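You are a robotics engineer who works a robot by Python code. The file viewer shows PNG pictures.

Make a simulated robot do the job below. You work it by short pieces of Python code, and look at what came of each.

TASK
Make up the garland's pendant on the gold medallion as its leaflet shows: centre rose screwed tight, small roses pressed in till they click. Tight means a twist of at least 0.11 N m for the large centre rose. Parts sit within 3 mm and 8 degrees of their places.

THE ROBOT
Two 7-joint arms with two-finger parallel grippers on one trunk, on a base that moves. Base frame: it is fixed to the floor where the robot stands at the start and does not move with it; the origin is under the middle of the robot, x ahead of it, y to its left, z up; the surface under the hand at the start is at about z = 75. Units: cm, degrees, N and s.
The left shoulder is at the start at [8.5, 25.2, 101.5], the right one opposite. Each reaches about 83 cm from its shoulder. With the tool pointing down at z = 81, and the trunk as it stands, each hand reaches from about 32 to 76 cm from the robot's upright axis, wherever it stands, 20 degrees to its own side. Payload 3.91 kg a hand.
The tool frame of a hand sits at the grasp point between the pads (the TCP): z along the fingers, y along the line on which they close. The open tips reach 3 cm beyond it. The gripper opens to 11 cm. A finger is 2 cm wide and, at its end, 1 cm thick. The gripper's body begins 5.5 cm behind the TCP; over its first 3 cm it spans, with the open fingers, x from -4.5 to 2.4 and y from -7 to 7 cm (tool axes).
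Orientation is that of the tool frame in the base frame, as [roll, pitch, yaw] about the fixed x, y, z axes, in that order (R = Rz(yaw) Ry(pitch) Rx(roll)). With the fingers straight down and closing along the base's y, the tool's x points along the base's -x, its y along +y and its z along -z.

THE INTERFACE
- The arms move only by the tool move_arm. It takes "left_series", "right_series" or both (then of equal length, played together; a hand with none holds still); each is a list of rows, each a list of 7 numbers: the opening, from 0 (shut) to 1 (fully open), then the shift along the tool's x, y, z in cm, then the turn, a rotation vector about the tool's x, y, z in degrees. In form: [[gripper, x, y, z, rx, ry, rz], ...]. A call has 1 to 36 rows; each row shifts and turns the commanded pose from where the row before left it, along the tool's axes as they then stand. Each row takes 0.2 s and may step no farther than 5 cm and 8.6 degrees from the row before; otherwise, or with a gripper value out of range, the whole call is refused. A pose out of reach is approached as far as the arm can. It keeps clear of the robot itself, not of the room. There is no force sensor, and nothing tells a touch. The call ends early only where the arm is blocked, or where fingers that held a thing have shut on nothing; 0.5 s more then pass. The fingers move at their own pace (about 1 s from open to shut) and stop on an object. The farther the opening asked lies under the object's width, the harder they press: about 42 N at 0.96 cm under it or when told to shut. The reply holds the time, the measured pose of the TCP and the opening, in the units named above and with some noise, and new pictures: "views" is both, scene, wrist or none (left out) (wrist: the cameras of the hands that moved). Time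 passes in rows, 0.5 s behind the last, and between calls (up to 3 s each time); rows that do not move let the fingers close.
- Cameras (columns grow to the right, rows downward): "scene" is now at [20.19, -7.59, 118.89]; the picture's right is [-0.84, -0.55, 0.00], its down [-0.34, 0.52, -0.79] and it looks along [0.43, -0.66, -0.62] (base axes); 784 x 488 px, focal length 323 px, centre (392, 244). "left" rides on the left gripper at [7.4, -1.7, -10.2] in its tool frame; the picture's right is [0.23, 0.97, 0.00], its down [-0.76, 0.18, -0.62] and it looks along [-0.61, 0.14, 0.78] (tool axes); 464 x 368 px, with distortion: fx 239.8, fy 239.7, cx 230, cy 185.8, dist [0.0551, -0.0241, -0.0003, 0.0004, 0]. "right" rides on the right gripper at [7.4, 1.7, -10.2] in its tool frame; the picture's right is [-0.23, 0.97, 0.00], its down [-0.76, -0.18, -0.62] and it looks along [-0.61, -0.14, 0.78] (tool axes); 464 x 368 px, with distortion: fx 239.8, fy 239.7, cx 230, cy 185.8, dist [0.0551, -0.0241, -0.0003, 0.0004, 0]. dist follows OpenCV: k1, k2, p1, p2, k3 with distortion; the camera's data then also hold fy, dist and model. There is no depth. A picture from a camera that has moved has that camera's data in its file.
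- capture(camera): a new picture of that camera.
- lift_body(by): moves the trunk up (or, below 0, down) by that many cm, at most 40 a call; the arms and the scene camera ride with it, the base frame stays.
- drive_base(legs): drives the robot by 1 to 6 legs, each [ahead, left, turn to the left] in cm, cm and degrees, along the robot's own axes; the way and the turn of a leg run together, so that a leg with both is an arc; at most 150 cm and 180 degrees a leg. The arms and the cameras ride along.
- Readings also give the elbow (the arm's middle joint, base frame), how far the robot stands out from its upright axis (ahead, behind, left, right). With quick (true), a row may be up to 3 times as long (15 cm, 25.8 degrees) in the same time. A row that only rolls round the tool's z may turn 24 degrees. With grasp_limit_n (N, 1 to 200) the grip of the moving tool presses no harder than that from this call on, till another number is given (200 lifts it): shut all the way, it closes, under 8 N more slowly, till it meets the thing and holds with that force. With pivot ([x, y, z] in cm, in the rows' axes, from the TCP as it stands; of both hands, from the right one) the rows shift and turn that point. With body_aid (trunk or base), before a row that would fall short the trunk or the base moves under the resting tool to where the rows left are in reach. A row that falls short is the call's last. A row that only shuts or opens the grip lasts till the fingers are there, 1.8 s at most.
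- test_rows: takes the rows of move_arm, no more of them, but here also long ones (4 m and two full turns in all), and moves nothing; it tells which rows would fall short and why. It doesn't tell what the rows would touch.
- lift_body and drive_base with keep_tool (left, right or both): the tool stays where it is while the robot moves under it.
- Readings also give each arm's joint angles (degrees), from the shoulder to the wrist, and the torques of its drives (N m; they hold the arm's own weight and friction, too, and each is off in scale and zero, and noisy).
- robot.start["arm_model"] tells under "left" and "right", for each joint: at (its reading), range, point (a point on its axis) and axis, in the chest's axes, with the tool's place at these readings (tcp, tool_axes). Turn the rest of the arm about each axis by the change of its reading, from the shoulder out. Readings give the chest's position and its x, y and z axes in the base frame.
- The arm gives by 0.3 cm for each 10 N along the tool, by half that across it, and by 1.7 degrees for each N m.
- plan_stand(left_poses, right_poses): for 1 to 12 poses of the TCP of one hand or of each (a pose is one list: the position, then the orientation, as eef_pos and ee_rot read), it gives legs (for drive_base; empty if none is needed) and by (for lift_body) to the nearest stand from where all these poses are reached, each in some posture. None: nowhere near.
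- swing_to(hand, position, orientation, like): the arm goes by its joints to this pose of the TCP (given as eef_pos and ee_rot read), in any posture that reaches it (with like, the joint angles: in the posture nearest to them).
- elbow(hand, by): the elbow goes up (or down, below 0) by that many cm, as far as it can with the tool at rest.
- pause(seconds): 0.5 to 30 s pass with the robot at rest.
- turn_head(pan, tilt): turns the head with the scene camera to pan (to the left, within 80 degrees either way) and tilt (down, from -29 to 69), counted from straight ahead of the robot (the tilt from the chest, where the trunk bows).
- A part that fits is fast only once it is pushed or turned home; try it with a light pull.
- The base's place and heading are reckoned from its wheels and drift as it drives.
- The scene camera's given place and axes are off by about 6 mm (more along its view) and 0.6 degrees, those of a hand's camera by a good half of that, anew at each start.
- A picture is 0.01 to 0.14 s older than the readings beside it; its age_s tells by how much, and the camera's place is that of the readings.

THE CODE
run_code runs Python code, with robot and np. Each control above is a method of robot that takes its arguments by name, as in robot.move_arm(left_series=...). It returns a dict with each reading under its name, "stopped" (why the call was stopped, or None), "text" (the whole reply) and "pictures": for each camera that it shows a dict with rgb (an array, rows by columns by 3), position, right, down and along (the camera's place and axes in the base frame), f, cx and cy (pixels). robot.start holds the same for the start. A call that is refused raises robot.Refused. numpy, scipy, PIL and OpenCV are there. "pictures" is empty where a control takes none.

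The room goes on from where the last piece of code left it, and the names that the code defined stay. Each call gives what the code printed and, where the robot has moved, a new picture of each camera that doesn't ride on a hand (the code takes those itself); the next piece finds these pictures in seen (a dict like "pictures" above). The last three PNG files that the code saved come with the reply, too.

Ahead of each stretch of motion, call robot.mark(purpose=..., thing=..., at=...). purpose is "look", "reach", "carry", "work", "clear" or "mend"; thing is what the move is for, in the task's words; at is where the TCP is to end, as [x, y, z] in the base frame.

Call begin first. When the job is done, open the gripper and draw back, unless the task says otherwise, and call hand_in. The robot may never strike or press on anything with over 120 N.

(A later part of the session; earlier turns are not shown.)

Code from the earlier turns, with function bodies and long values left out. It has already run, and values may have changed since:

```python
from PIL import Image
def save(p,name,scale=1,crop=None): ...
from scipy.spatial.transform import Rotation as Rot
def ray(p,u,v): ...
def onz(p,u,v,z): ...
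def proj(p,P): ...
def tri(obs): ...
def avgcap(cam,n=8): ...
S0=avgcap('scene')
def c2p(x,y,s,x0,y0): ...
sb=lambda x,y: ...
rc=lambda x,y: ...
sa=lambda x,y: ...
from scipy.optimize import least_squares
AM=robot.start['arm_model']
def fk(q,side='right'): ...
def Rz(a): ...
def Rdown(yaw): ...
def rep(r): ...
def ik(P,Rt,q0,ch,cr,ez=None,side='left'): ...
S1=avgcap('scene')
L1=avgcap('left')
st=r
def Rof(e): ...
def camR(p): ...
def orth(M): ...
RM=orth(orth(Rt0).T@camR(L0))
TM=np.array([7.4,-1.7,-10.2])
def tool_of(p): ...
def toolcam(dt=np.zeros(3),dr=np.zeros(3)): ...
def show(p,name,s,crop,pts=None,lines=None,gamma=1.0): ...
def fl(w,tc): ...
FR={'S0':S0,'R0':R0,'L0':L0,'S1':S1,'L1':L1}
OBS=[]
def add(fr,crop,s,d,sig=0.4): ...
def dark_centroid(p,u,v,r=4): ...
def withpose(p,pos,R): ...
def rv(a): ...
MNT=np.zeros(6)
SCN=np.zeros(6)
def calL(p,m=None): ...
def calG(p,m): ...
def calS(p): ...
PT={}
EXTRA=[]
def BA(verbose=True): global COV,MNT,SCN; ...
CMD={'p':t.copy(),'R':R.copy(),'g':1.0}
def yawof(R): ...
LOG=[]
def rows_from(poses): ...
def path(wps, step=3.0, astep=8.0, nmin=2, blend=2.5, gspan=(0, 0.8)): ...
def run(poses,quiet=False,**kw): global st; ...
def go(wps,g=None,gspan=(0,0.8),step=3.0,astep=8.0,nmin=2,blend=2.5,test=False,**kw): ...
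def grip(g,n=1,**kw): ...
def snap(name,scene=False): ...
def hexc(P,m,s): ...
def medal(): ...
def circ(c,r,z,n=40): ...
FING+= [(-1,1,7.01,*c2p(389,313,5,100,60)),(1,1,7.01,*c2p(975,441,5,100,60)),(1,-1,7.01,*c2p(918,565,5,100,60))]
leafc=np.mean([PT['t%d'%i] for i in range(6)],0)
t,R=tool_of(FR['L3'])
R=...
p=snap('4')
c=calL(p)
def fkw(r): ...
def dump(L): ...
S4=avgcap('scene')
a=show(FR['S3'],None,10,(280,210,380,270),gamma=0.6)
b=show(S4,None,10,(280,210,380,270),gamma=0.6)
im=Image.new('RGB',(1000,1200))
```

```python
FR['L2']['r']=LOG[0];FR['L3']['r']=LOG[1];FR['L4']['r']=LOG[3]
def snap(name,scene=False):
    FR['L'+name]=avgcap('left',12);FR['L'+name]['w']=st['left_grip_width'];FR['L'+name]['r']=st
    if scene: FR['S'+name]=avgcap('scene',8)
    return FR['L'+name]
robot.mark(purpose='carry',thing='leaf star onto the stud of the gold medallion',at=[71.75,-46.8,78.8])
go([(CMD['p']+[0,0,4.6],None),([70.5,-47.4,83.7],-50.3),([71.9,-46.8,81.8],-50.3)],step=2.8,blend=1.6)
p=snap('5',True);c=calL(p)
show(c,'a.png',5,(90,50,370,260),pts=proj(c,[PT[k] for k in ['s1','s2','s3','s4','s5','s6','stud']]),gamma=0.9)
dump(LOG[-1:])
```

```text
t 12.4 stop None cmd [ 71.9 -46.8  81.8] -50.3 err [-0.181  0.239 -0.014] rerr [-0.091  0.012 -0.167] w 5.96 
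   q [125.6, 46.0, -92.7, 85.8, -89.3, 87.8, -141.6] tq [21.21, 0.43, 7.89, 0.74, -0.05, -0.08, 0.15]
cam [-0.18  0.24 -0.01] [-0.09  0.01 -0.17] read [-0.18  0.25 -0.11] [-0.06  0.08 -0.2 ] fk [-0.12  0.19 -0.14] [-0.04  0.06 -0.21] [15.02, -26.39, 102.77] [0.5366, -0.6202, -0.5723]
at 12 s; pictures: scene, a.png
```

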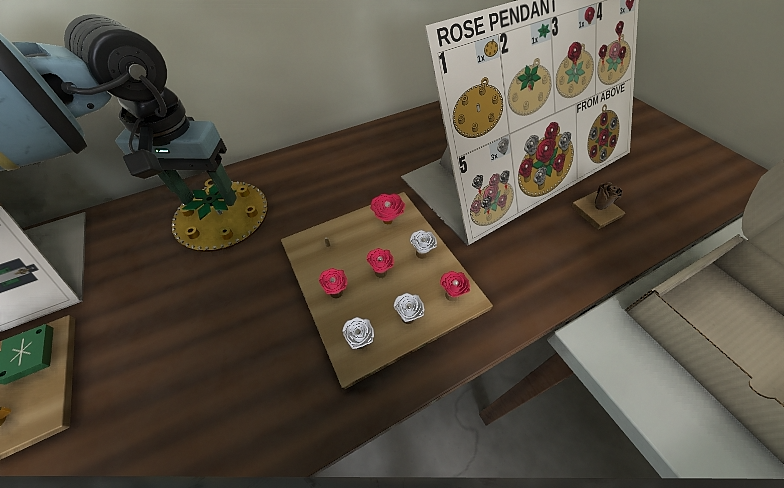

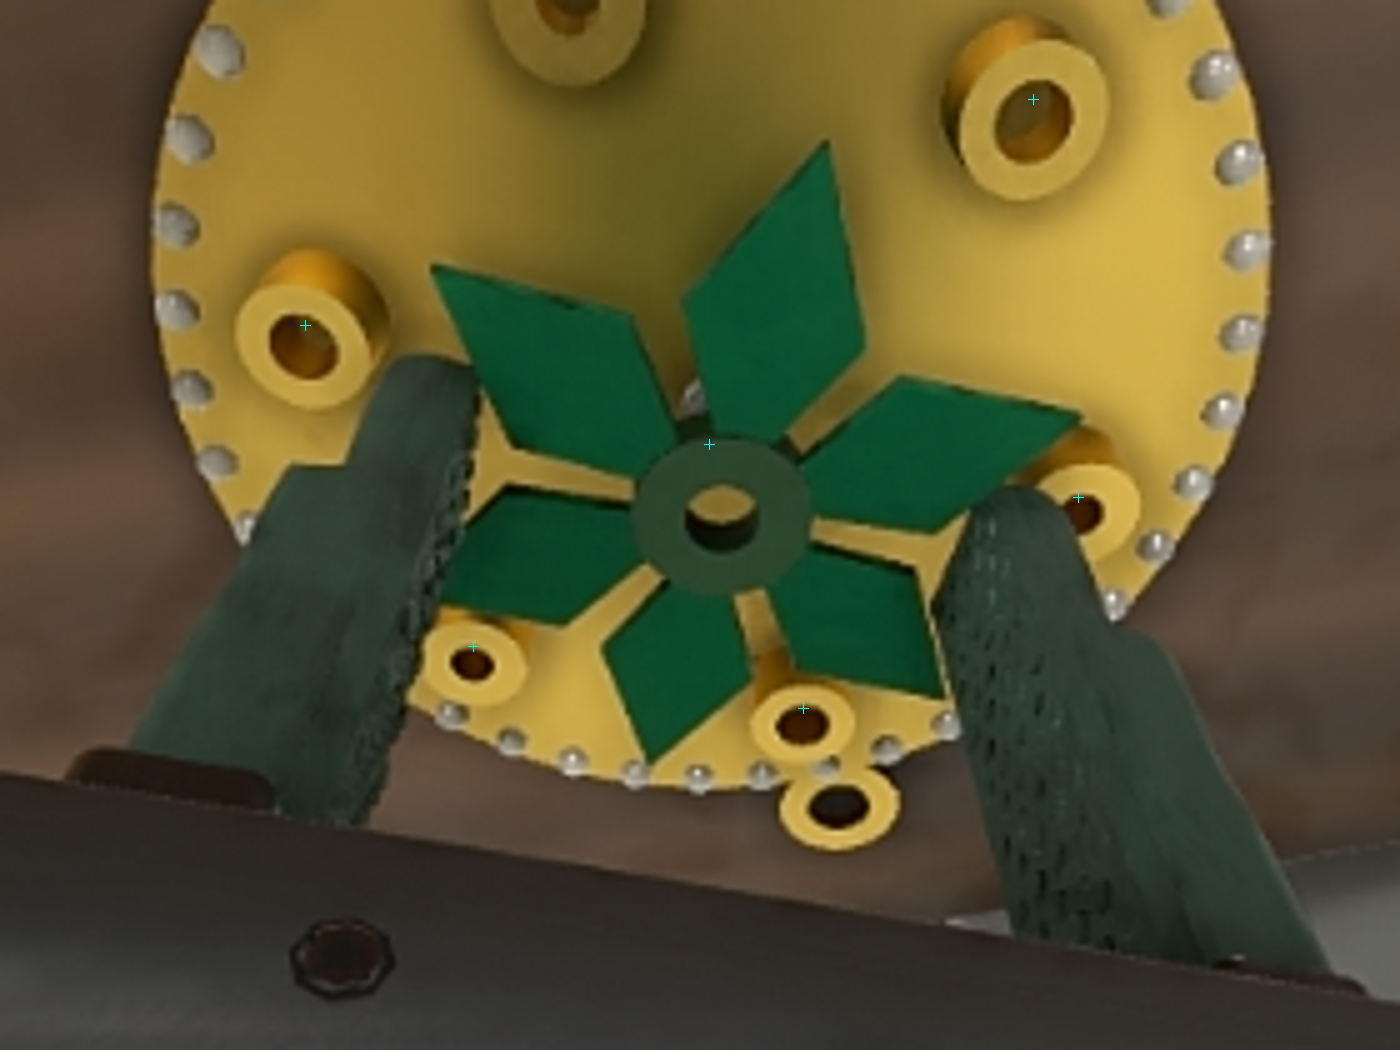

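```python
from scipy.ndimage import map_coordinates,gaussian_filter1d
def edgepts(img,uv,nrm,w=2.5,sign=0):
    s=np.arange(-w-1.5,w+1.51,0.1)
    X=uv[:,None,:]+s[None,:,None]*nrm[:,None,:]
    img=np.asarray(img,float)
    if img.ndim==2: img=img[...,None]
    V=np.stack([map_coordinates(img[...,k],[X[...,1],X[...,0]],order=1,mode='nearest') for k in range(img.shape[2])],-1)
    G=gaussian_filter1d(V,5,axis=1,order=1)*10
    g=np.linalg.norm(G,axis=2) if sign==0 else sign*G.mean(2)
    g[:,np.abs(s)>w]=0
    i=g.argmax(1);return uv+s[i][:,None]*nrm,g.max(1)
def onzs(c,UV,z): return np.array([onz(c,u,v,z) for u,v in UV])
def fitcircle(c,P,r,sign=0,w=2.5,img=None,arc=None,fixr=False,it=3):
    P=np.array(P,float);img=c['rgb'] if img is None else img
    a=np.linspace(0,2*np.pi,60,endpoint=False) if arc is None else np.radians(np.linspace(*arc,40))
    d=np.stack([np.cos(a),np.sin(a),0*a],1)
    for k in range(it):
        uv=proj(c,P+r*d);tg=proj(c,P+r*d+0.01*np.stack([-d[:,1],d[:,0],0*a],1))-uv
        n=np.stack([tg[:,1],-tg[:,0]],1);n/=np.linalg.norm(n,axis=1)[:,None];n*=np.sign(((uv-proj(c,P))*n).sum(1))[:,None]
        e,g=edgepts(img,uv,n,w if k==0 else 1.5,sign);ok=g>0.3*np.median(g)
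        X=onzs(c,e[ok],P[2])[:,:2];r0=r
        s=least_squares(lambda x:np.r_[np.linalg.norm(X-x[:2],axis=1)-(r0 if fixr else x[2]),(x[2]-r0)*(1 if fixr else 1e-3)],[P[0],P[1],r],loss='cauchy',f_scale=0.015)
        P[:2]=s.x[:2];r=s.x[2]
    return P,r,np.median(np.abs(s.fun))
def addpx(fr,k,u,v,sig):
    OBS[:]=[o for o in OBS if not(o[0]==fr and o[1]==k)];OBS.append((fr,k,float(u),float(v),sig))
def sockets(fr,init,sig=0.12):
    c=calL(FR[fr])
    for k,uv in init.items():
        z=PT[k][2];P=PT[k] if uv is None else onz(c,*uv,z)
        P,r,e=fitcircle(c,P,0.5 if k=='loop' else 0.42 if int(k[1])%2 else 0.32,sign=1)
        u,v=proj(c,P)[0];addpx(fr,k,u,v,sig);print(fr,k,P,round(r,3),round(e,3),round(u,2),round(v,2))
f=lambda x,y:c2p(x,y,5,90,50)
sockets('L5',{'s1':f(802,724),'s2':f(472,663),'s3':f(304,346),'s4':f(568,6),'s5':f(1033,121),'s6':f(1077,513),'loop':f(839,807)})
sockets('L2',{k:None for k in ['s1','s4','s5','s6']},0.15)
# star: fit polygon edges -> corner points
def star_model(Rt=4.35,rm=2.4,hw=0.9):
    out=[]
    for i in range(6):
        M=Rz(60*i);out.append([M@np.array(q) for q in [[1.15,-hw*0.36,0],[rm,-hw,0],[Rt,0,0],[rm,hw,0],[1.15,hw*0.36,0]]])
    return np.array(out)
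c=calL(FR['L3'])
SM=star_model()
show(c,'a.png',8,(165,72,315,208),lines=[proj(c,L@Rz(9).T+[52.354,-54.031,76.5]) for L in SM],gamma=0.7)
show(FR['L5'],'b.png',8,(165,72,315,208),gamma=0.6)
show(FR['S5'],'c.png',9,(150,150,280,260),gamma=0.6)
```

```text
L5 s1 [ 77.192 -48.877  76.267] 0.447 0.009 250.13 194.66
L5 s2 [ 72.938 -52.449  76.268] 0.344 0.009 183.99 182.44
L5 s3 [ 67.729 -50.549  76.268] 0.452 0.007 150.25 119.09
L5 s4 [ 66.762 -45.078  76.268] 0.354 0.006 202.97 49.5
L5 s5 [ 71.02  -41.501  76.268] 0.456 0.005 296.17 74.11
L5 s6 [ 76.232 -43.391  76.267] 0.344 0.006 305.44 152.65
L5 loop [ 79.817 -49.779  75.506] 0.572 0.011 257.31 211.0
L2 s1 [ 76.855 -48.653  76.267] 0.429 0.014 380.86 227.87
L2 s4 [ 66.599 -44.903  76.268] 0.332 0.009 388.44 158.27
L2 s5 [ 70.796 -41.37   76.268] 0.439 0.009 436.4 168.03
L2 s6 [ 75.944 -43.268  76.267] 0.321 0.016 426.65 205.18
at 12 s; pictures: a.png, b.png, c.png
```

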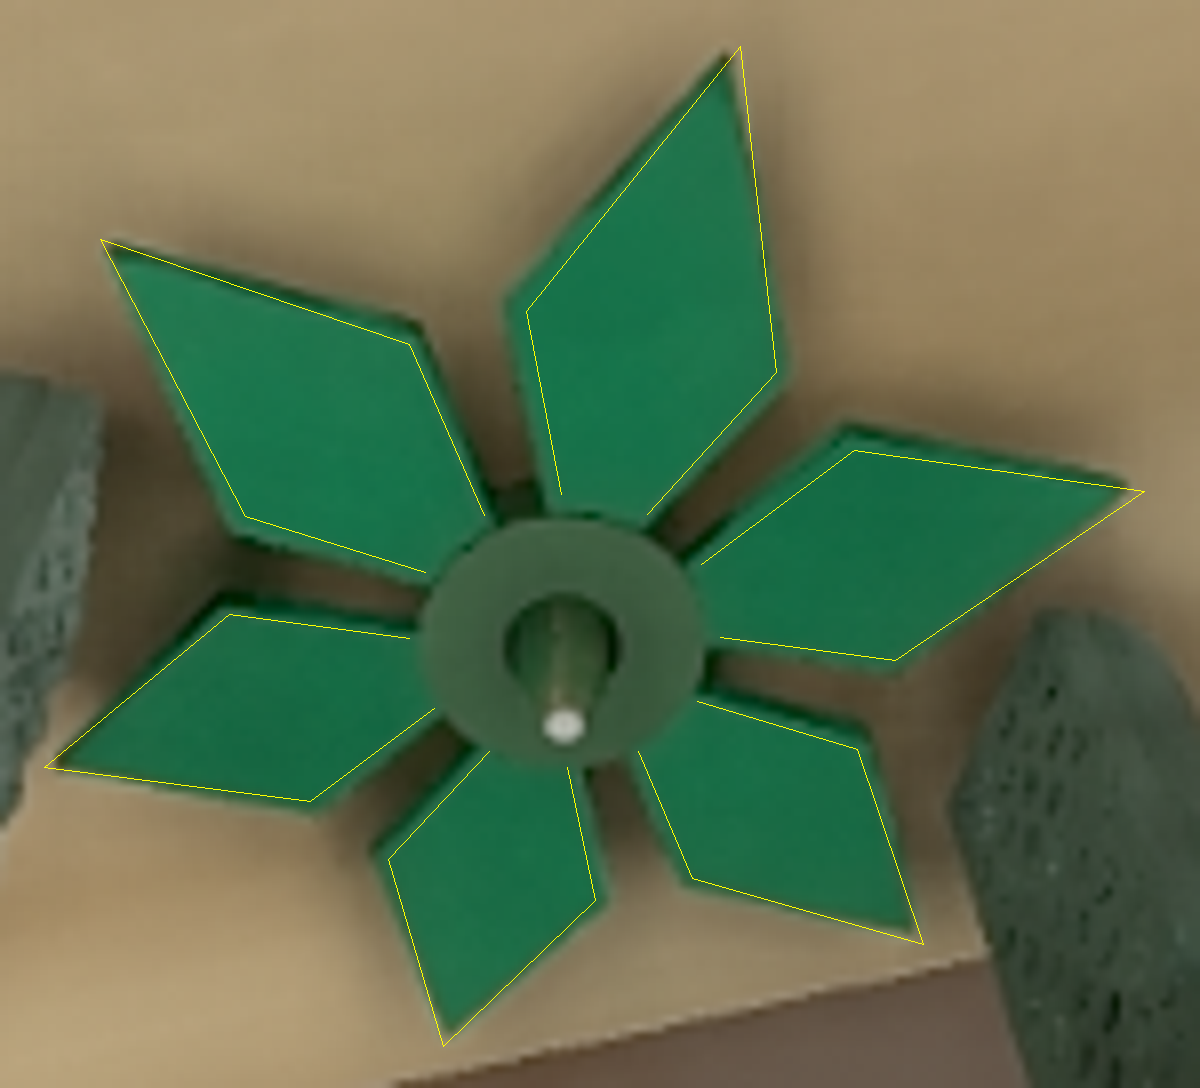

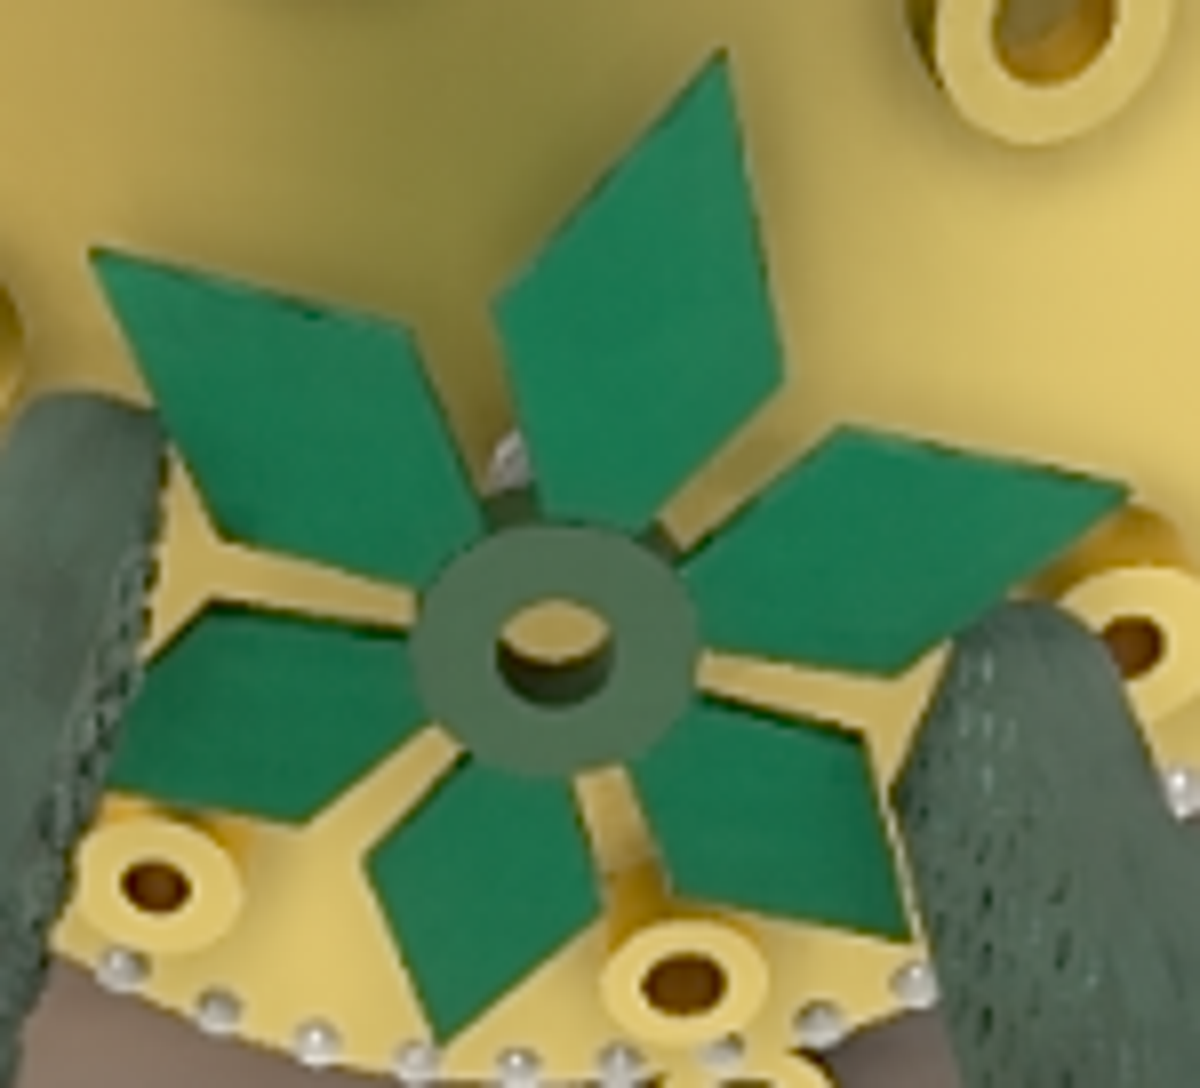

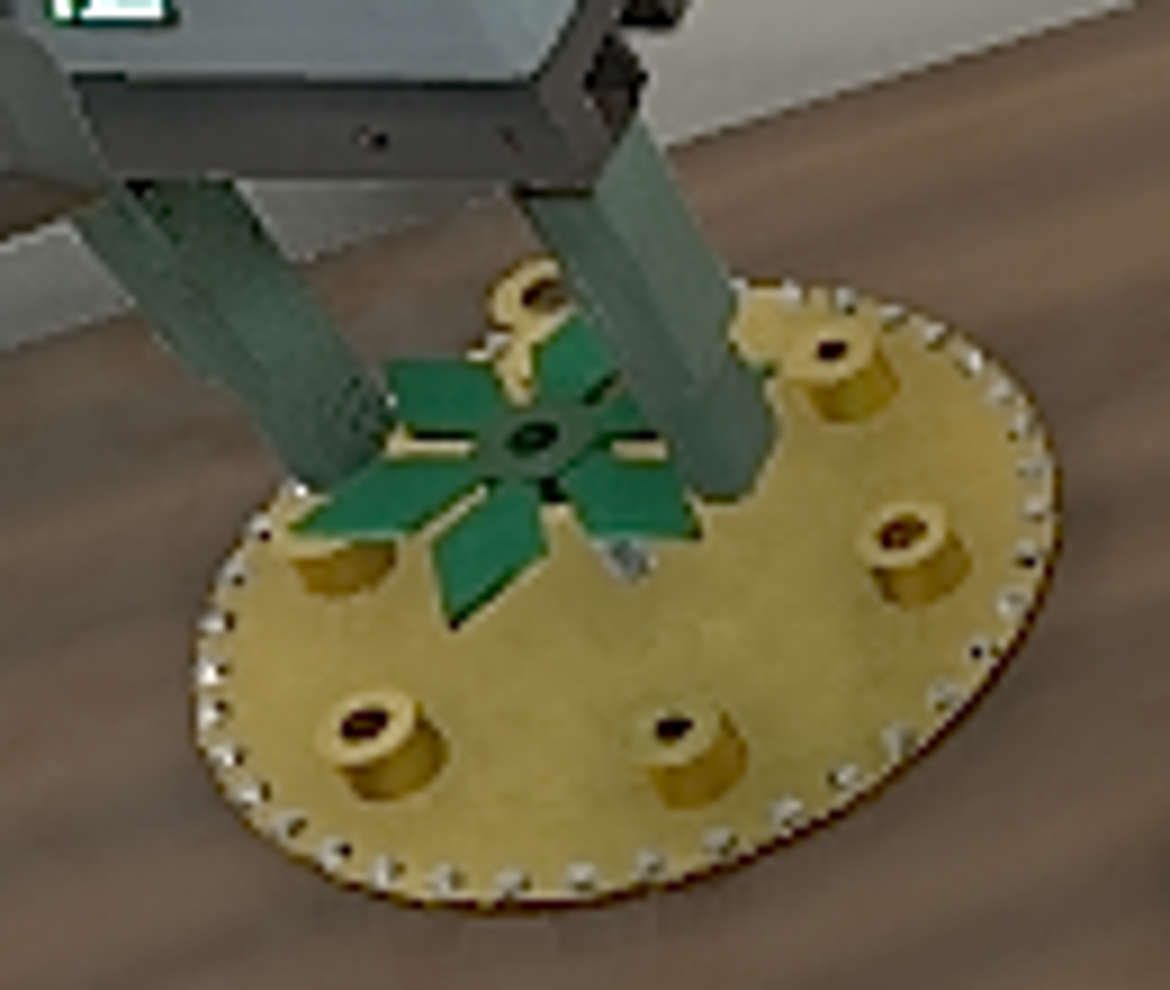

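```python
kk=['k3','k4','k5a','k5b','k0','k1','k2a','k2b']
add('L3',(165,72),8,dict(zip(kk,[(232,530),(316,814),(370,858),(608,902),(686,886),(896,672),(503,305),(790,378)])),0.3)
add('L2',(180,40),9,dict(zip(kk,[(226,470),(294,730),(331,768),(526,806),(580,797),(757,598),(437,277),(660,341)])),0.3)
OBS[:]=[(o[0],o[1],o[2],o[3],1.0) if o[1][0]=='t' else o for o in OBS]
FR['L1']['r']={'left_eef_pos':[36.755,-55.53,107.715],'left_ee_rot':[-180,-0.1,130.9],'left_joint angles':[145.0,4.9,-69.35,85.5,-70.15,112.6,-91.7],'chest position':[14.88,-26.37,102.7],'chest axes':[[0.5364,-0.6199,-0.5726],[0.7562,0.6544,0.0],[0.3747,-0.433,0.8198]]}
r=FR['L1']['r'];r['tcp'],R_=tool_of(L1);r['cmd']={'R':R_,'p':r['tcp']};r['rerr']=np.zeros(3)
def fkJ(r):
    # sensitivity of the tool's place to link-vector errors
    m=AM['left'];q=r['left_joint angles'];R=orth(np.array(r['chest axes']).T);Rs=[R]
    for i in range(7):
        a=np.array(m['axis'][i]);R=R@Rot.from_rotvec(a/np.linalg.norm(a)*np.radians(q[i]-m['at'][i])).as_matrix();Rs.append(R)
    return np.hstack(Rs)
def fitfk():
    global FKC
    L=LOG+[FR['L1']['r']]
    A=np.vstack([fkJ(r) for r in L]);b=np.concatenate([0.55*r['tcp']+0.45*np.array(r['left_eef_pos'])-fkw(r)[0] for r in L])
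    FKC=np.linalg.solve(A.T@A/0.055**2+np.eye(24)/0.07**2,A.T@b/0.055**2)
def fused(r):
    p,R,_,_=fkw(r);p=p+fkJ(r)@FKC
    p=0.65*p+0.2*r['tcp']+0.15*np.array(r['left_eef_pos'])
    return p,orth(0.6*R+0.2*rv(r['rerr'])@r['cmd']['R']+0.2*Rof(r['left_ee_rot']))
def toolpose(p,d=None):
    if 'T' not in p: p['T']=fused(p['r']) if 'r' in p else tool_of(p)
    t,R=p['T'];d=p.get('d',np.zeros(6)) if d is None else d
    return t+d[:3],rv(d[3:])@R
def calL(p,m=None,d=None):
    m=MNT if m is None else m
    t,R=toolpose(p,d);return withpose(p,t+R@(TM+m[:3]),R@rv(m[3:])@RM)
FP=np.array([0.0,1.0]);AUX=np.zeros(15)
def BA(verbose=True,only=None):
    global MNT,SCN,COV,FP,AUX
    fitfk()
    cnt={}
    for o in OBS: cnt[o[1]]=cnt.get(o[1],0)+1
    names=[k for k in cnt if cnt[k]>1]
    for k in names:
        if k not in PT: PT[k]=tri([(calL(FR[o[0]]) if o[0][0]=='L' else FR[o[0]],o[2],o[3]) for o in OBS if o[1]==k])[0]
    byf={}
    for o in OBS:
        if o[1] in names: byf.setdefault(o[0],[]).append(o)
    byf={f:(np.array([names.index(o[1]) for o in L]),np.array([o[2:4] for o in L]),np.array([o[4] for o in L]),[o[1] for o in L]) for f,L in byf.items()}
    LF=[f for f in byf if f[0]=='L']
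    for f in LF: FR[f].pop('T',None)
    n0=29+6*len(LF)
    def res(x,det=False):
        m=x[:6];s=x[6:12];s0=x[12:18];r0=x[18:24];od=x[24:27];fp=x[27:29];D=x[29:n0].reshape(-1,6);P=x[n0:].reshape(-1,3)
        e=[m[:3]/0.3,m[3:]/0.3,s[:3]/0.7,s[3:]/0.6,s0[:3]/0.7,s0[3:]/0.6,r0[:3]/0.3,r0[3:]/0.3,od/1.0,(fp-[0,1])/0.08,D[:,:3].ravel()/0.04,D[:,3:].ravel()/0.06]
        for f,(ix,uv,sg,nm) in byf.items():
            p=FR[f]
            c=calL(p,m,D[LF.index(f)]) if f[0]=='L' else calG(p,{'S0':s0,'R0':r0}.get(f,s))
            if f in('S0','R0','L0'): c=withpose(c,Rz(od[2])@c['position']+[od[0],od[1],0],Rz(od[2])@camR(c))
            d=proj(c,P[ix])-uv
            if det: print(f,'rms',round(float(np.sqrt((d**2).mean())),2),D[LF.index(f)].round(2) if f in LF else '',[(n,np.round(q,1).tolist()) for n,q,g in zip(nm,d,sg) if np.abs(q).max()>2.5*g])
            e.append((d/sg[:,None]).ravel())
        tc=toolcam(m[:3],m[3:]);F=np.array(FING)
        d=proj(tc,np.stack([F[:,1]*fp[1],F[:,0]*(F[:,2]/2+fp[0]),0*F[:,0]+3],1))-F[:,3:5]
        if det: print('fing',fp,d.round(1).tolist())
        e.append(d.ravel()/0.7)
        for fn in EXTRA: e.append(fn(dict(zip(names,P)),m,s))
        return np.concatenate(e)
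    x0=np.concatenate([MNT,SCN,AUX,FP]+[FR[f].get('d',np.zeros(6)) for f in LF]+[PT[k] for k in names])
    sol=least_squares(res,x0,loss='soft_l1',f_scale=3,x_scale='jac',max_nfev=25,ftol=1e-5)
    x=sol.x;MNT=x[:6].copy();SCN=x[6:12].copy();AUX=x[12:27].copy();FP=x[27:29].copy()
    for i,f in enumerate(LF): FR[f]['d']=x[29+6*i:35+6*i].copy()
    COV=np.linalg.inv(sol.jac.T@sol.jac);sd=np.sqrt(np.diag(COV))
    for i,k in enumerate(names): PT[k]=x[n0+3*i:n0+3+3*i].copy()
    res(x,True)
    print('cost',round(sol.cost,1),'mount',MNT,'+-',sd[:6]);print('scene',SCN,'odo',x[24:27])
    if verbose:
        for i,k in enumerate(names):
            if only is None or k in only: print(k,PT[k],sd[n0+3*i:n0+3+3*i].round(2))
import time;t0=time.time()
BA(only=['big','rA','rB','rC','wA','wB','wC','c3','hub','peg','stud','loop']+kk);print(medal(),time.time()-t0)
print([np.linalg.norm(PT[a]-PT[b]) for a,b in [('rA','rB'),('rA','wA'),('wB','wC'),('wB','rC'),('rA','wB'),('rB','wC')]])
```

```text
S0 rms 0.24  []
R0 rms 0.27  []
S1 rms 0.25  []
L1 rms 0.23 [ 0.02  0.    0.    0.   -0.02  0.02] []
L0 rms 0.04 [-0. -0. -0.  0.  0. -0.] []
L2 rms 0.18 [-0.03 -0.    0.01 -0.01  0.01 -0.03] []
L3 rms 0.14 [-0.    0.01 -0.01  0.   -0.   -0.  ] []
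L5 rms 0.05 [ 0.01 -0.01 -0.01 -0.    0.01  0.02] []
fing [0.055 0.961] [[0.1, 0.3], [-0.0, 0.0], [-0.0, 0.2], [0.2, -0.3], [0.2, 0.4], [-0.2, 0.2], [-0.2, 0.5], [-0.2, -0.7], [0.1, -0.5], [-0.1, -0.1]]
cost 41.1 mount [-0.252 -0.219  0.243  0.179  0.085 -0.223] +- [0.069 0.03  0.118 0.069 0.085 0.091]
scene [-0.232  0.183 -0.033 -0.005 -0.365  0.111] odo [ 0.328 -0.151  0.089]
big [ 48.501 -63.853  80.024] [0.08 0.09 0.16]
rA [ 42.769 -55.75   79.614] [0.06 0.06 0.14]
rB [ 45.275 -49.247  79.612] [0.07 0.06 0.14]
rC [ 32.783 -59.433  79.619] [0.07 0.07 0.14]
wB [ 35.266 -52.906  79.623] [0.07 0.07 0.14]
wC [ 37.768 -46.367  79.619] [0.07 0.06 0.14]
c3 [ 58.871 -49.93   75.904] [0.09 0.05 0.14]
wA [ 40.248 -62.314  79.598] [0.07 0.07 0.14]
peg [ 52.327 -54.086  77.799] [0.08 0.06 0.17]
loop [ 79.826 -49.871  75.412] [0.1  0.07 0.14]
hub [ 52.265 -54.032  76.819] [0.08 0.06 0.18]
stud [ 71.857 -46.929  77.243] [0.07 0.05 0.13]
k3 [ 50.109 -55.497  76.54 ] [0.08 0.08 0.22]
k4 [ 52.421 -56.664  76.608] [0.09 0.09 0.2 ]
k5a [ 52.966 -56.559  76.717] [0.09 0.08 0.19]
k5b [ 54.464 -55.185  76.86 ] [0.1  0.07 0.19]
k0 [ 54.841 -54.674  76.658] [0.1  0.07 0.19]
k1 [ 54.217 -52.184  76.499] [0.11 0.06 0.21]
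k2a [ 50.03  -52.881  76.419] [0.08 0.07 0.26]
k2b [ 51.717 -51.587  76.369] [0.1  0.06 0.24]
(array([ 71.857, -46.929,  76.402]), np.float64(5.50779129489527), np.float64(-20.351639086611087)) 1.1611855030059814
[np.float64(6.968510438909516), np.float64(7.031819409594018), np.float64(7.001374993261297), np.float64(6.983307337647237), np.float64(8.023625489703734), np.float64(8.040854080528732)]
at 12 s; pictures: none, as the robot has not moved
```

```python
kang={'k3':(3,1),'k4':(4,1),'k5a':(5,-1),'k5b':(5,1),'k0':(0,-1),'k1':(1,-1),'k2a':(2,1),'k2b':(2,-1)}
def kmodel(rm,hw): return np.array([Rz(60*kang[k][0])@[rm,kang[k][1]*hw,0] for k in kk])
o={f:np.array([[q[2:4] for q in OBS if q[0]==f and q[1]==k][0] for k in kk+['hub']]) for f in ['L2','L3']}
o['L5']=np.array([c2p(*q,8,165,72) for q in [(218,540),(305,824),(362,866),(603,910),(672,892),(890,676),(492,305),(785,382),(555,654)]])
def res(x):
    M=np.vstack([kmodel(x[0],x[1]),[0,0,x[2]]]);e=[]
    for f in ['L2','L3']: e.append(proj(calL(FR[f]),M@Rz(x[6]).T+x[3:6])-o[f])
    e.append(proj(calL(FR['L5']),M@(rv([x[11],x[12],0])@Rz(x[10])).T+x[7:10])-o['L5'])
    return np.r_[np.ravel(e)/0.3,x[11:]/0.7]
s=least_squares(res,[2.4,1,0.2,52.3,-54,76.6,9,71.8,-46.7,79.2,10,0,0]);print(s.x,s.cost,np.sqrt(np.diag(np.linalg.inv(s.jac.T@s.jac))))
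t,R=toolpose(FR['L5']);print('tool',t,'star in tool',R.T@(s.x[7:10]-t),'L4',toolpose(FR['L4'])[0])
c=calL(FR['L5']);print(fitcircle(c,s.x[7:10]+[0,0,s.x[2]],0.42,w=1.2))
print('delta',medal()[0]-s.x[7:10])
STAR=s.x.copy()
```

```text
[  2.404   1.039   0.121  52.307 -54.056  76.622   8.969  71.74  -46.657  78.892   9.305  -0.584   0.507] 26.446122584977743 [0.009 0.006 0.026 0.02  0.014 0.047 0.122 0.03  0.022 0.065 0.174 0.419 0.413]
tool [ 71.692 -46.589  81.661] star in tool [-0.083 -0.003  2.769] L4 [ 52.28  -54.185  79.289]
(array([ 71.772, -46.67 ,  79.013]), np.float64(0.45539335066942865), np.float64(0.006365850638695714))
delta [ 0.117 -0.272 -2.49 ]
at 12 s; pictures: none, as the robot has not moved
```

```python
b=CMD['p']+[0.10,-0.265,0]
go([(b+[0,0,-0.5],-49.95),(b+[0,0,-2.82],None)],step=0.7,blend=0.3)
p=snap('6');c=calL(p)
show(c,'a.png',4,(60,0,400,260),pts=proj(c,[PT[k] for k in ['s1','s2','s3','s4','s5','s6','stud']]),gamma=0.9)
dump(LOG[-1:]);print(toolpose(p)[0])
```

```text
t 14.0 stop None cmd [ 72.    -47.065  78.98 ] -50.0 err [-0.233  0.13  -0.048] rerr [-0.162  0.009 -0.051] w 5.96 
   q [123.0, 45.1, -93.3, 84.5, -90.8, 85.2, -141.4] tq [20.85, 1.27, 7.75, 0.9, -0.01, -0.07, 0.15]
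cam [-0.23  0.13 -0.05] [-0.16  0.01 -0.05] read [-0.21  0.14 -0.11] [-0.06  0.08 -0.05] fk [-0.17  0.06  0.02] [-0.04  0.1  -0.05] [15.02, -26.4, 102.77] [0.5366, -0.6201, -0.5724]
[ 71.738 -46.97   78.947]
at 14 s; pictures: scene, a.png
```

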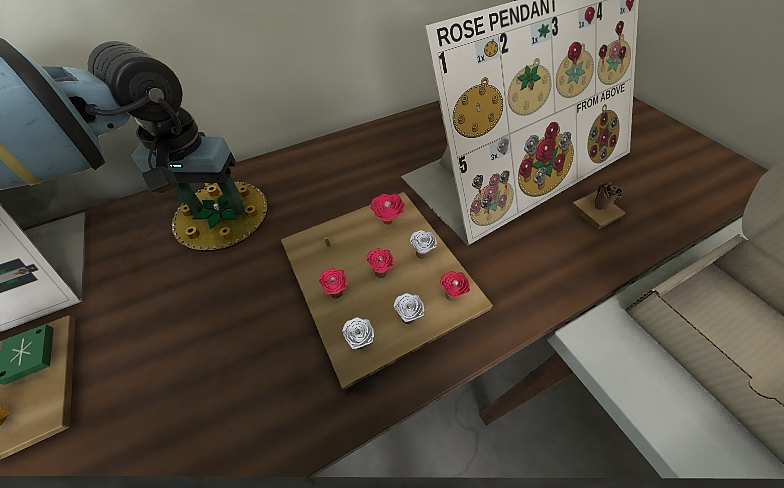

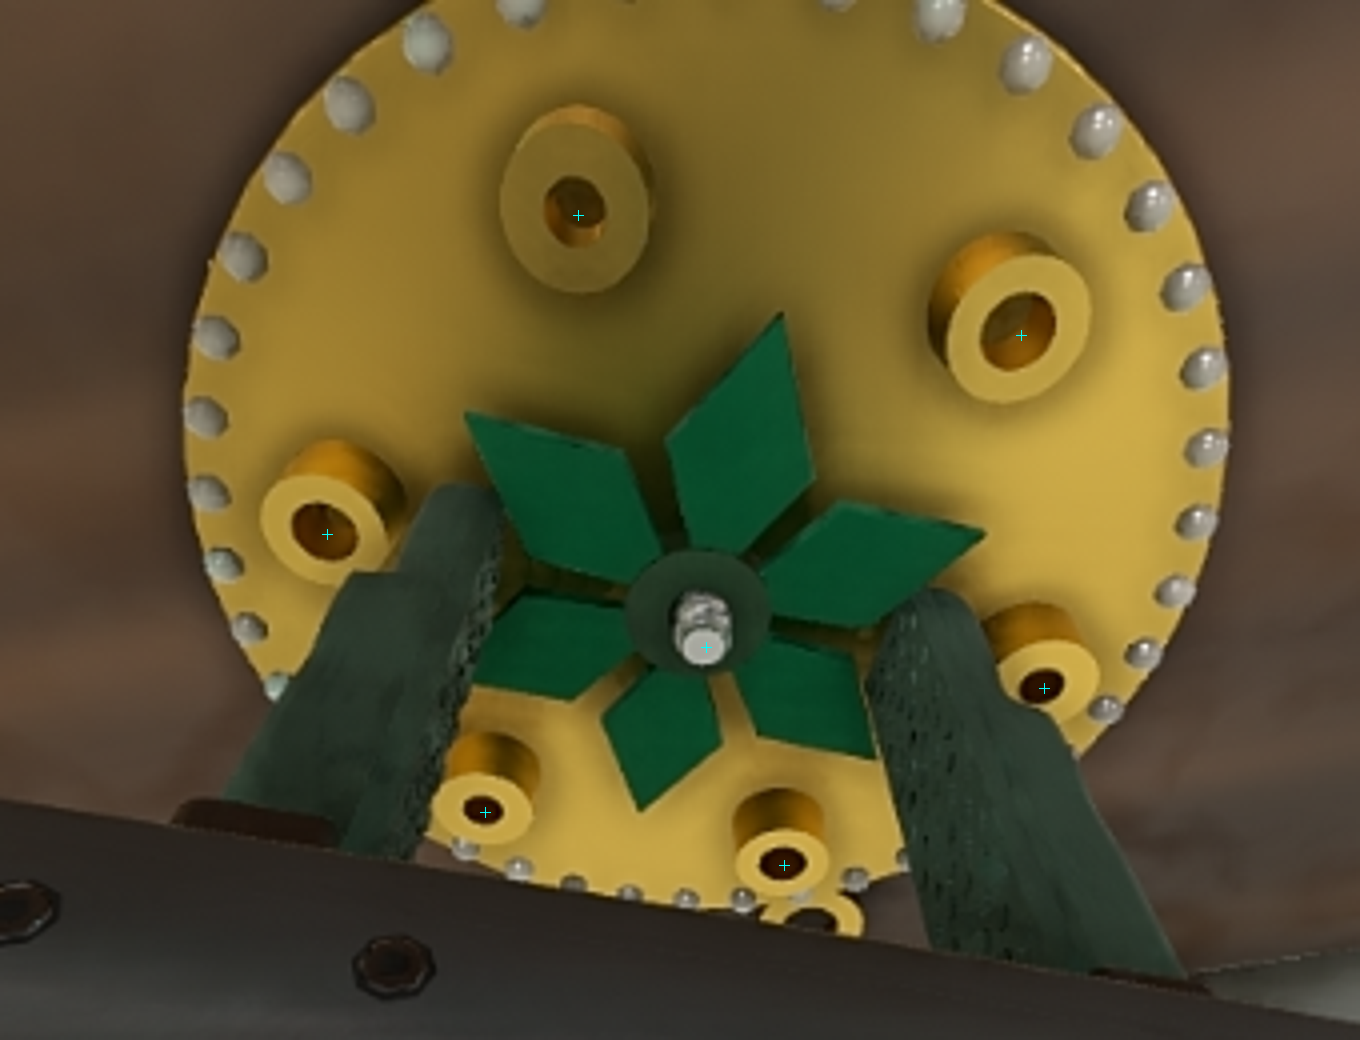

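```python
sockets('L6',{k:None for k in ['s1','s2','s3','s4','s5','s6']})
c=calL(FR['L6']);add('L6',(60,0),4,{'stud':(703,646)},0.3)
BA(only=['big','stud']);print(medal())
nn=np.array([np.cos(np.radians(-21)),np.sin(np.radians(-21))]);ll=np.array([-nn[1],nn[0]])
nl=lambda a:(round(float(a[:2]@nn),1),round(float(a[:2]@ll),1),round(float(a[2]),1))
cs=calS(S1)
print('med',nl(medal()[0]),'big',nl(PT['big']))
print('wall',[nl(onz(cs,u,v,74.9)) for u,v in [(165,184),(210,170.5),(400,110.5)]],nl(onz(calL(FR['L5']),*c2p(1290,857,5,90,50),74.9)))
print('leaflet',nl(onz(cs,468,245,74.9)),nl(onz(cs,401,177,74.9)))
top=tri([(cs,*c2p(541,101,4,290,0)),(calG(S0,AUX[:6]),*c2p(158,163,6,420,70))]);print(nl(top[0]),top[1])
for z in [97,99,101]: print(nl(onz(cs,*c2p(541,101,4,290,0),z)))
for y in [-35.5,-37.5,-39]:
    o_,d=ray(S0,507,120);a=o_+d*(y-o_[1])/d[1];print('cam housing',a,np.hypot(a[0]-37.73,a[1]+39.34))
c=calG(S0,AUX[:6]);od=AUX[12:];c=withpose(c,Rz(od[2])@c['position']+[od[0],od[1],0],Rz(od[2])@camR(c));cS0=c
B=PT['big'];W=PT['wA'];A=PT['rA']
Ls=[circ(B,2.6,79.7),circ(B,0.75,75.9),circ(B,0.75,77.1)]+[q for P in (W,A) for q in [circ(P,1.85,79.4),circ(P,0.85,75.9),circ(P,0.85,77.0)]]
show(c,'a.png',16,(405,197,475,260),lines=[proj(c,L) for L in Ls],gamma=0.8)
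show(cs,'b.png',12,(358,185,448,285),lines=[proj(cs,L) for L in Ls],gamma=0.7)
```

```text
L6 s1 [ 76.952 -48.855  76.403] 0.434 0.009 255.19 215.51
L6 s2 [ 72.712 -52.362  76.402] 0.345 0.007 180.36 202.11
L6 s3 [ 67.562 -50.447  76.402] 0.448 0.006 140.72 132.65
L6 s4 [ 66.641 -45.028  76.402] 0.353 0.004 203.22 52.66
L6 s5 [ 70.873 -41.518  76.402] 0.451 0.004 314.0 82.61
L6 s6 [ 76.024 -43.427  76.403] 0.34 0.006 319.98 171.14
S0 rms 0.24  []
R0 rms 0.27  []
S1 rms 0.25  []
L1 rms 0.23 [ 0.02  0.    0.    0.   -0.02  0.02] []
L0 rms 0.04 [-0. -0. -0.  0.  0. -0.] []
L2 rms 0.18 [-0.03 -0.    0.01 -0.01  0.02 -0.02] []
L3 rms 0.14 [-0.01  0.01 -0.01  0.   -0.   -0.  ] []
L5 rms 0.05 [-0.01 -0.02 -0.02 -0.    0.02  0.01] []
L6 rms 0.04 [ 0.03  0.01  0.01  0.01 -0.01  0.01] []
fing [0.055 0.96 ] [[0.1, 0.3], [-0.0, 0.0], [-0.0, 0.2], [0.2, -0.3], [0.2, 0.4], [-0.2, 0.2], [-0.2, 0.5], [-0.2, -0.7], [0.1, -0.5], [-0.1, -0.1]]
cost 42.2 mount [-0.254 -0.218  0.24   0.187  0.096 -0.231] +- [0.069 0.028 0.118 0.062 0.075 0.083]
scene [-0.227  0.188 -0.03  -0.007 -0.347  0.114] odo [ 0.31  -0.144  0.092]
big [ 48.501 -63.855  80.011] [0.08 0.09 0.16]
stud [ 71.845 -46.924  77.252] [0.07 0.05 0.13]
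(array([ 71.845, -46.923,  76.394]), np.float64(5.505862331569711), np.float64(-20.3534042891977))
med (83.9, -18.1, 76.4) big (68.2, -42.2, 80.0)
wall [(96.5, -10.3, 74.9), (96.4, -18.4, 74.9), (97.0, -60.5, 74.9)] (96.6, -9.7, 74.9)
leaflet (58.4, -51.6, 74.9) (77.3, -49.9, 74.9)
(72.0, -49.4, 101.9) [[-0.3, -0.7], [0.2, 0.3]]
(83.5, -56.9, 97.0)
(78.7, -53.8, 99.0)
(74.0, -50.7, 101.0)
cam housing [ 27.219 -35.5   110.53 ] 11.19067381012697
cam housing [ 27.722 -37.5   109.931] 10.17528351617699
cam housing [ 28.1   -39.    109.481] 9.6357808110515
at 14 s; pictures: a.png, b.png
```

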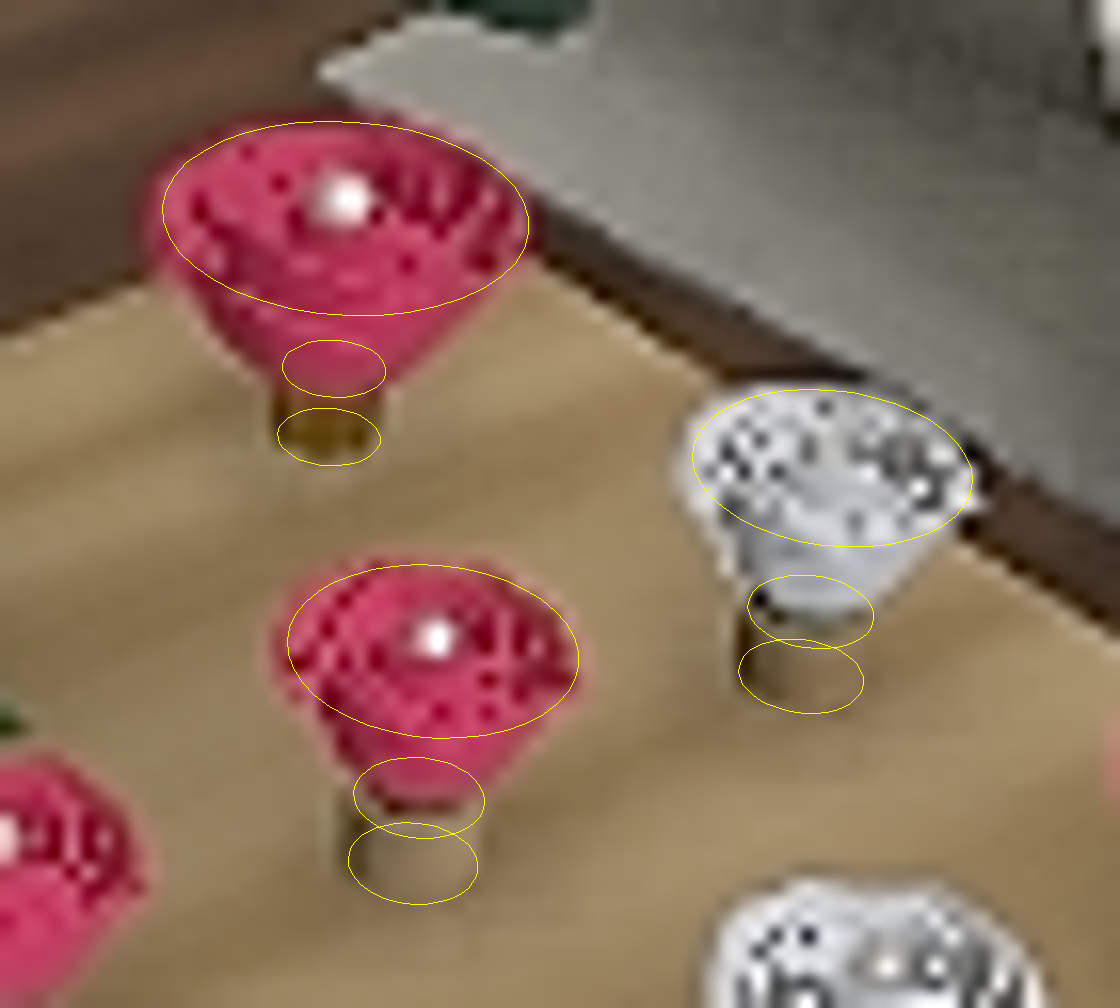

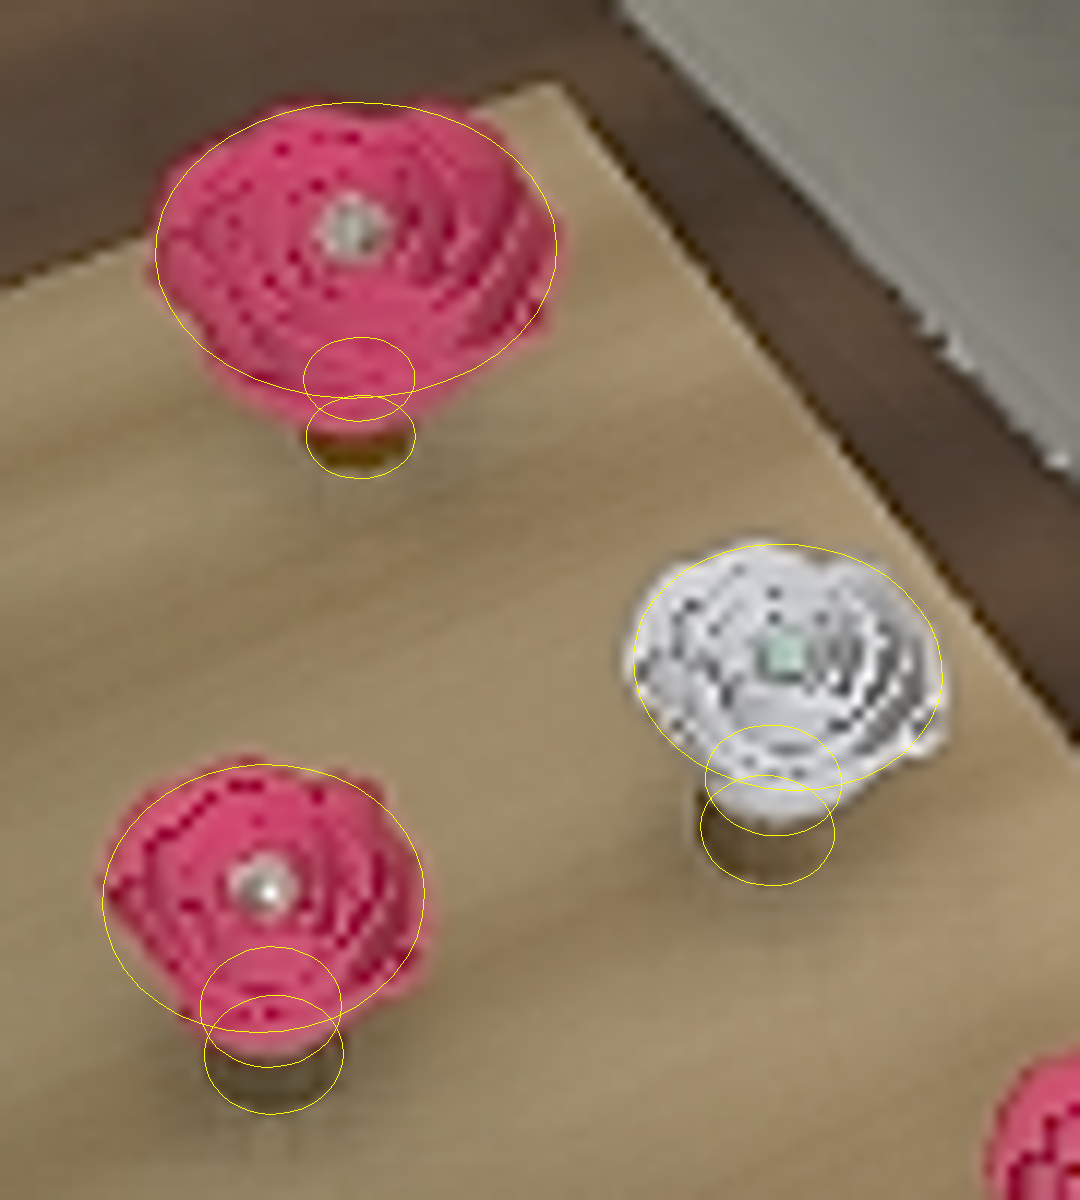

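```python
b=CMD['p']+[0.02,0,-0.2]
run([(b,CMD['yaw'],CMD['g'])],quiet=True)
robot.mark(purpose='clear',thing='leaf star',at=[71.8,-46.9,78.8])
grip(0.61)
robot.mark(purpose='reach',thing='large centre rose',at=[48.5,-63.85,81.2])
OFF=np.array([-0.2,0.1,-0.1])
W=[(CMD['p']+[0,0,4.0],None),([68,-49.5,86.5],-15),([51,-60.5,87.5],145),(np.array([48.5,-63.85,85.0])-OFF,159)]
go(W,g=0.64,gspan=(0.3,0.5),step=3.2,astep=8.5,blend=2,test=True)
go(W,g=0.64,gspan=(0.3,0.5),step=3.2,astep=8.5,blend=2)
p=snap('7',True);c=calL(p)
show(c,'a.png',3,(0,0,464,280),pts=proj(c,[PT[k] for k in ['big','rA','rB','rC','wA','wB','wC','peg','c3','c4']]),gamma=0.9)
show(FR['S7'],'b.png',10,(165,170,275,258),gamma=0.7)
dump(LOG[-1:]);print(toolpose(p)[0])
```

```text
t 15.1 stop None cmd [ 72.02  -47.065  78.78 ] -50.0 err [-0.223  0.095 -0.025] rerr [-0.065  0.095  0.018] w 6.65 
   q [122.8, 45.2, -93.3, 84.4, -91.0, 85.0, -141.5] tq [21.04, 0.57, 7.98, 0.69, 0.02, -0.03, 0.14]
28 every row is in reach
t 21.3 stop None cmd [ 48.7  -63.95  85.1 ] 159.0 err [0.007 0.15  0.056] rerr [ 0.002 -0.183 -0.116] w 6.97 
   q [132.8, 9.1, -96.9, 74.8, -81.2, 86.6, 93.1] tq [23.62, 1.86, 7.45, -0.05, -0.06, -0.12, 0.08]
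cam [0.01 0.15 0.06] [ 0.   -0.18 -0.12] read [-0.12  0.1   0.04] [ 0.06 -0.13 -0.1 ] fk [-0.09  0.16  0.04] [-0.06 -0.11 -0.01] [14.89, -26.31, 102.48] [0.536, -0.6194, -0.5737]
[ 48.613 -63.764  85.111]
at 21 s; pictures: scene, a.png, b.png
```

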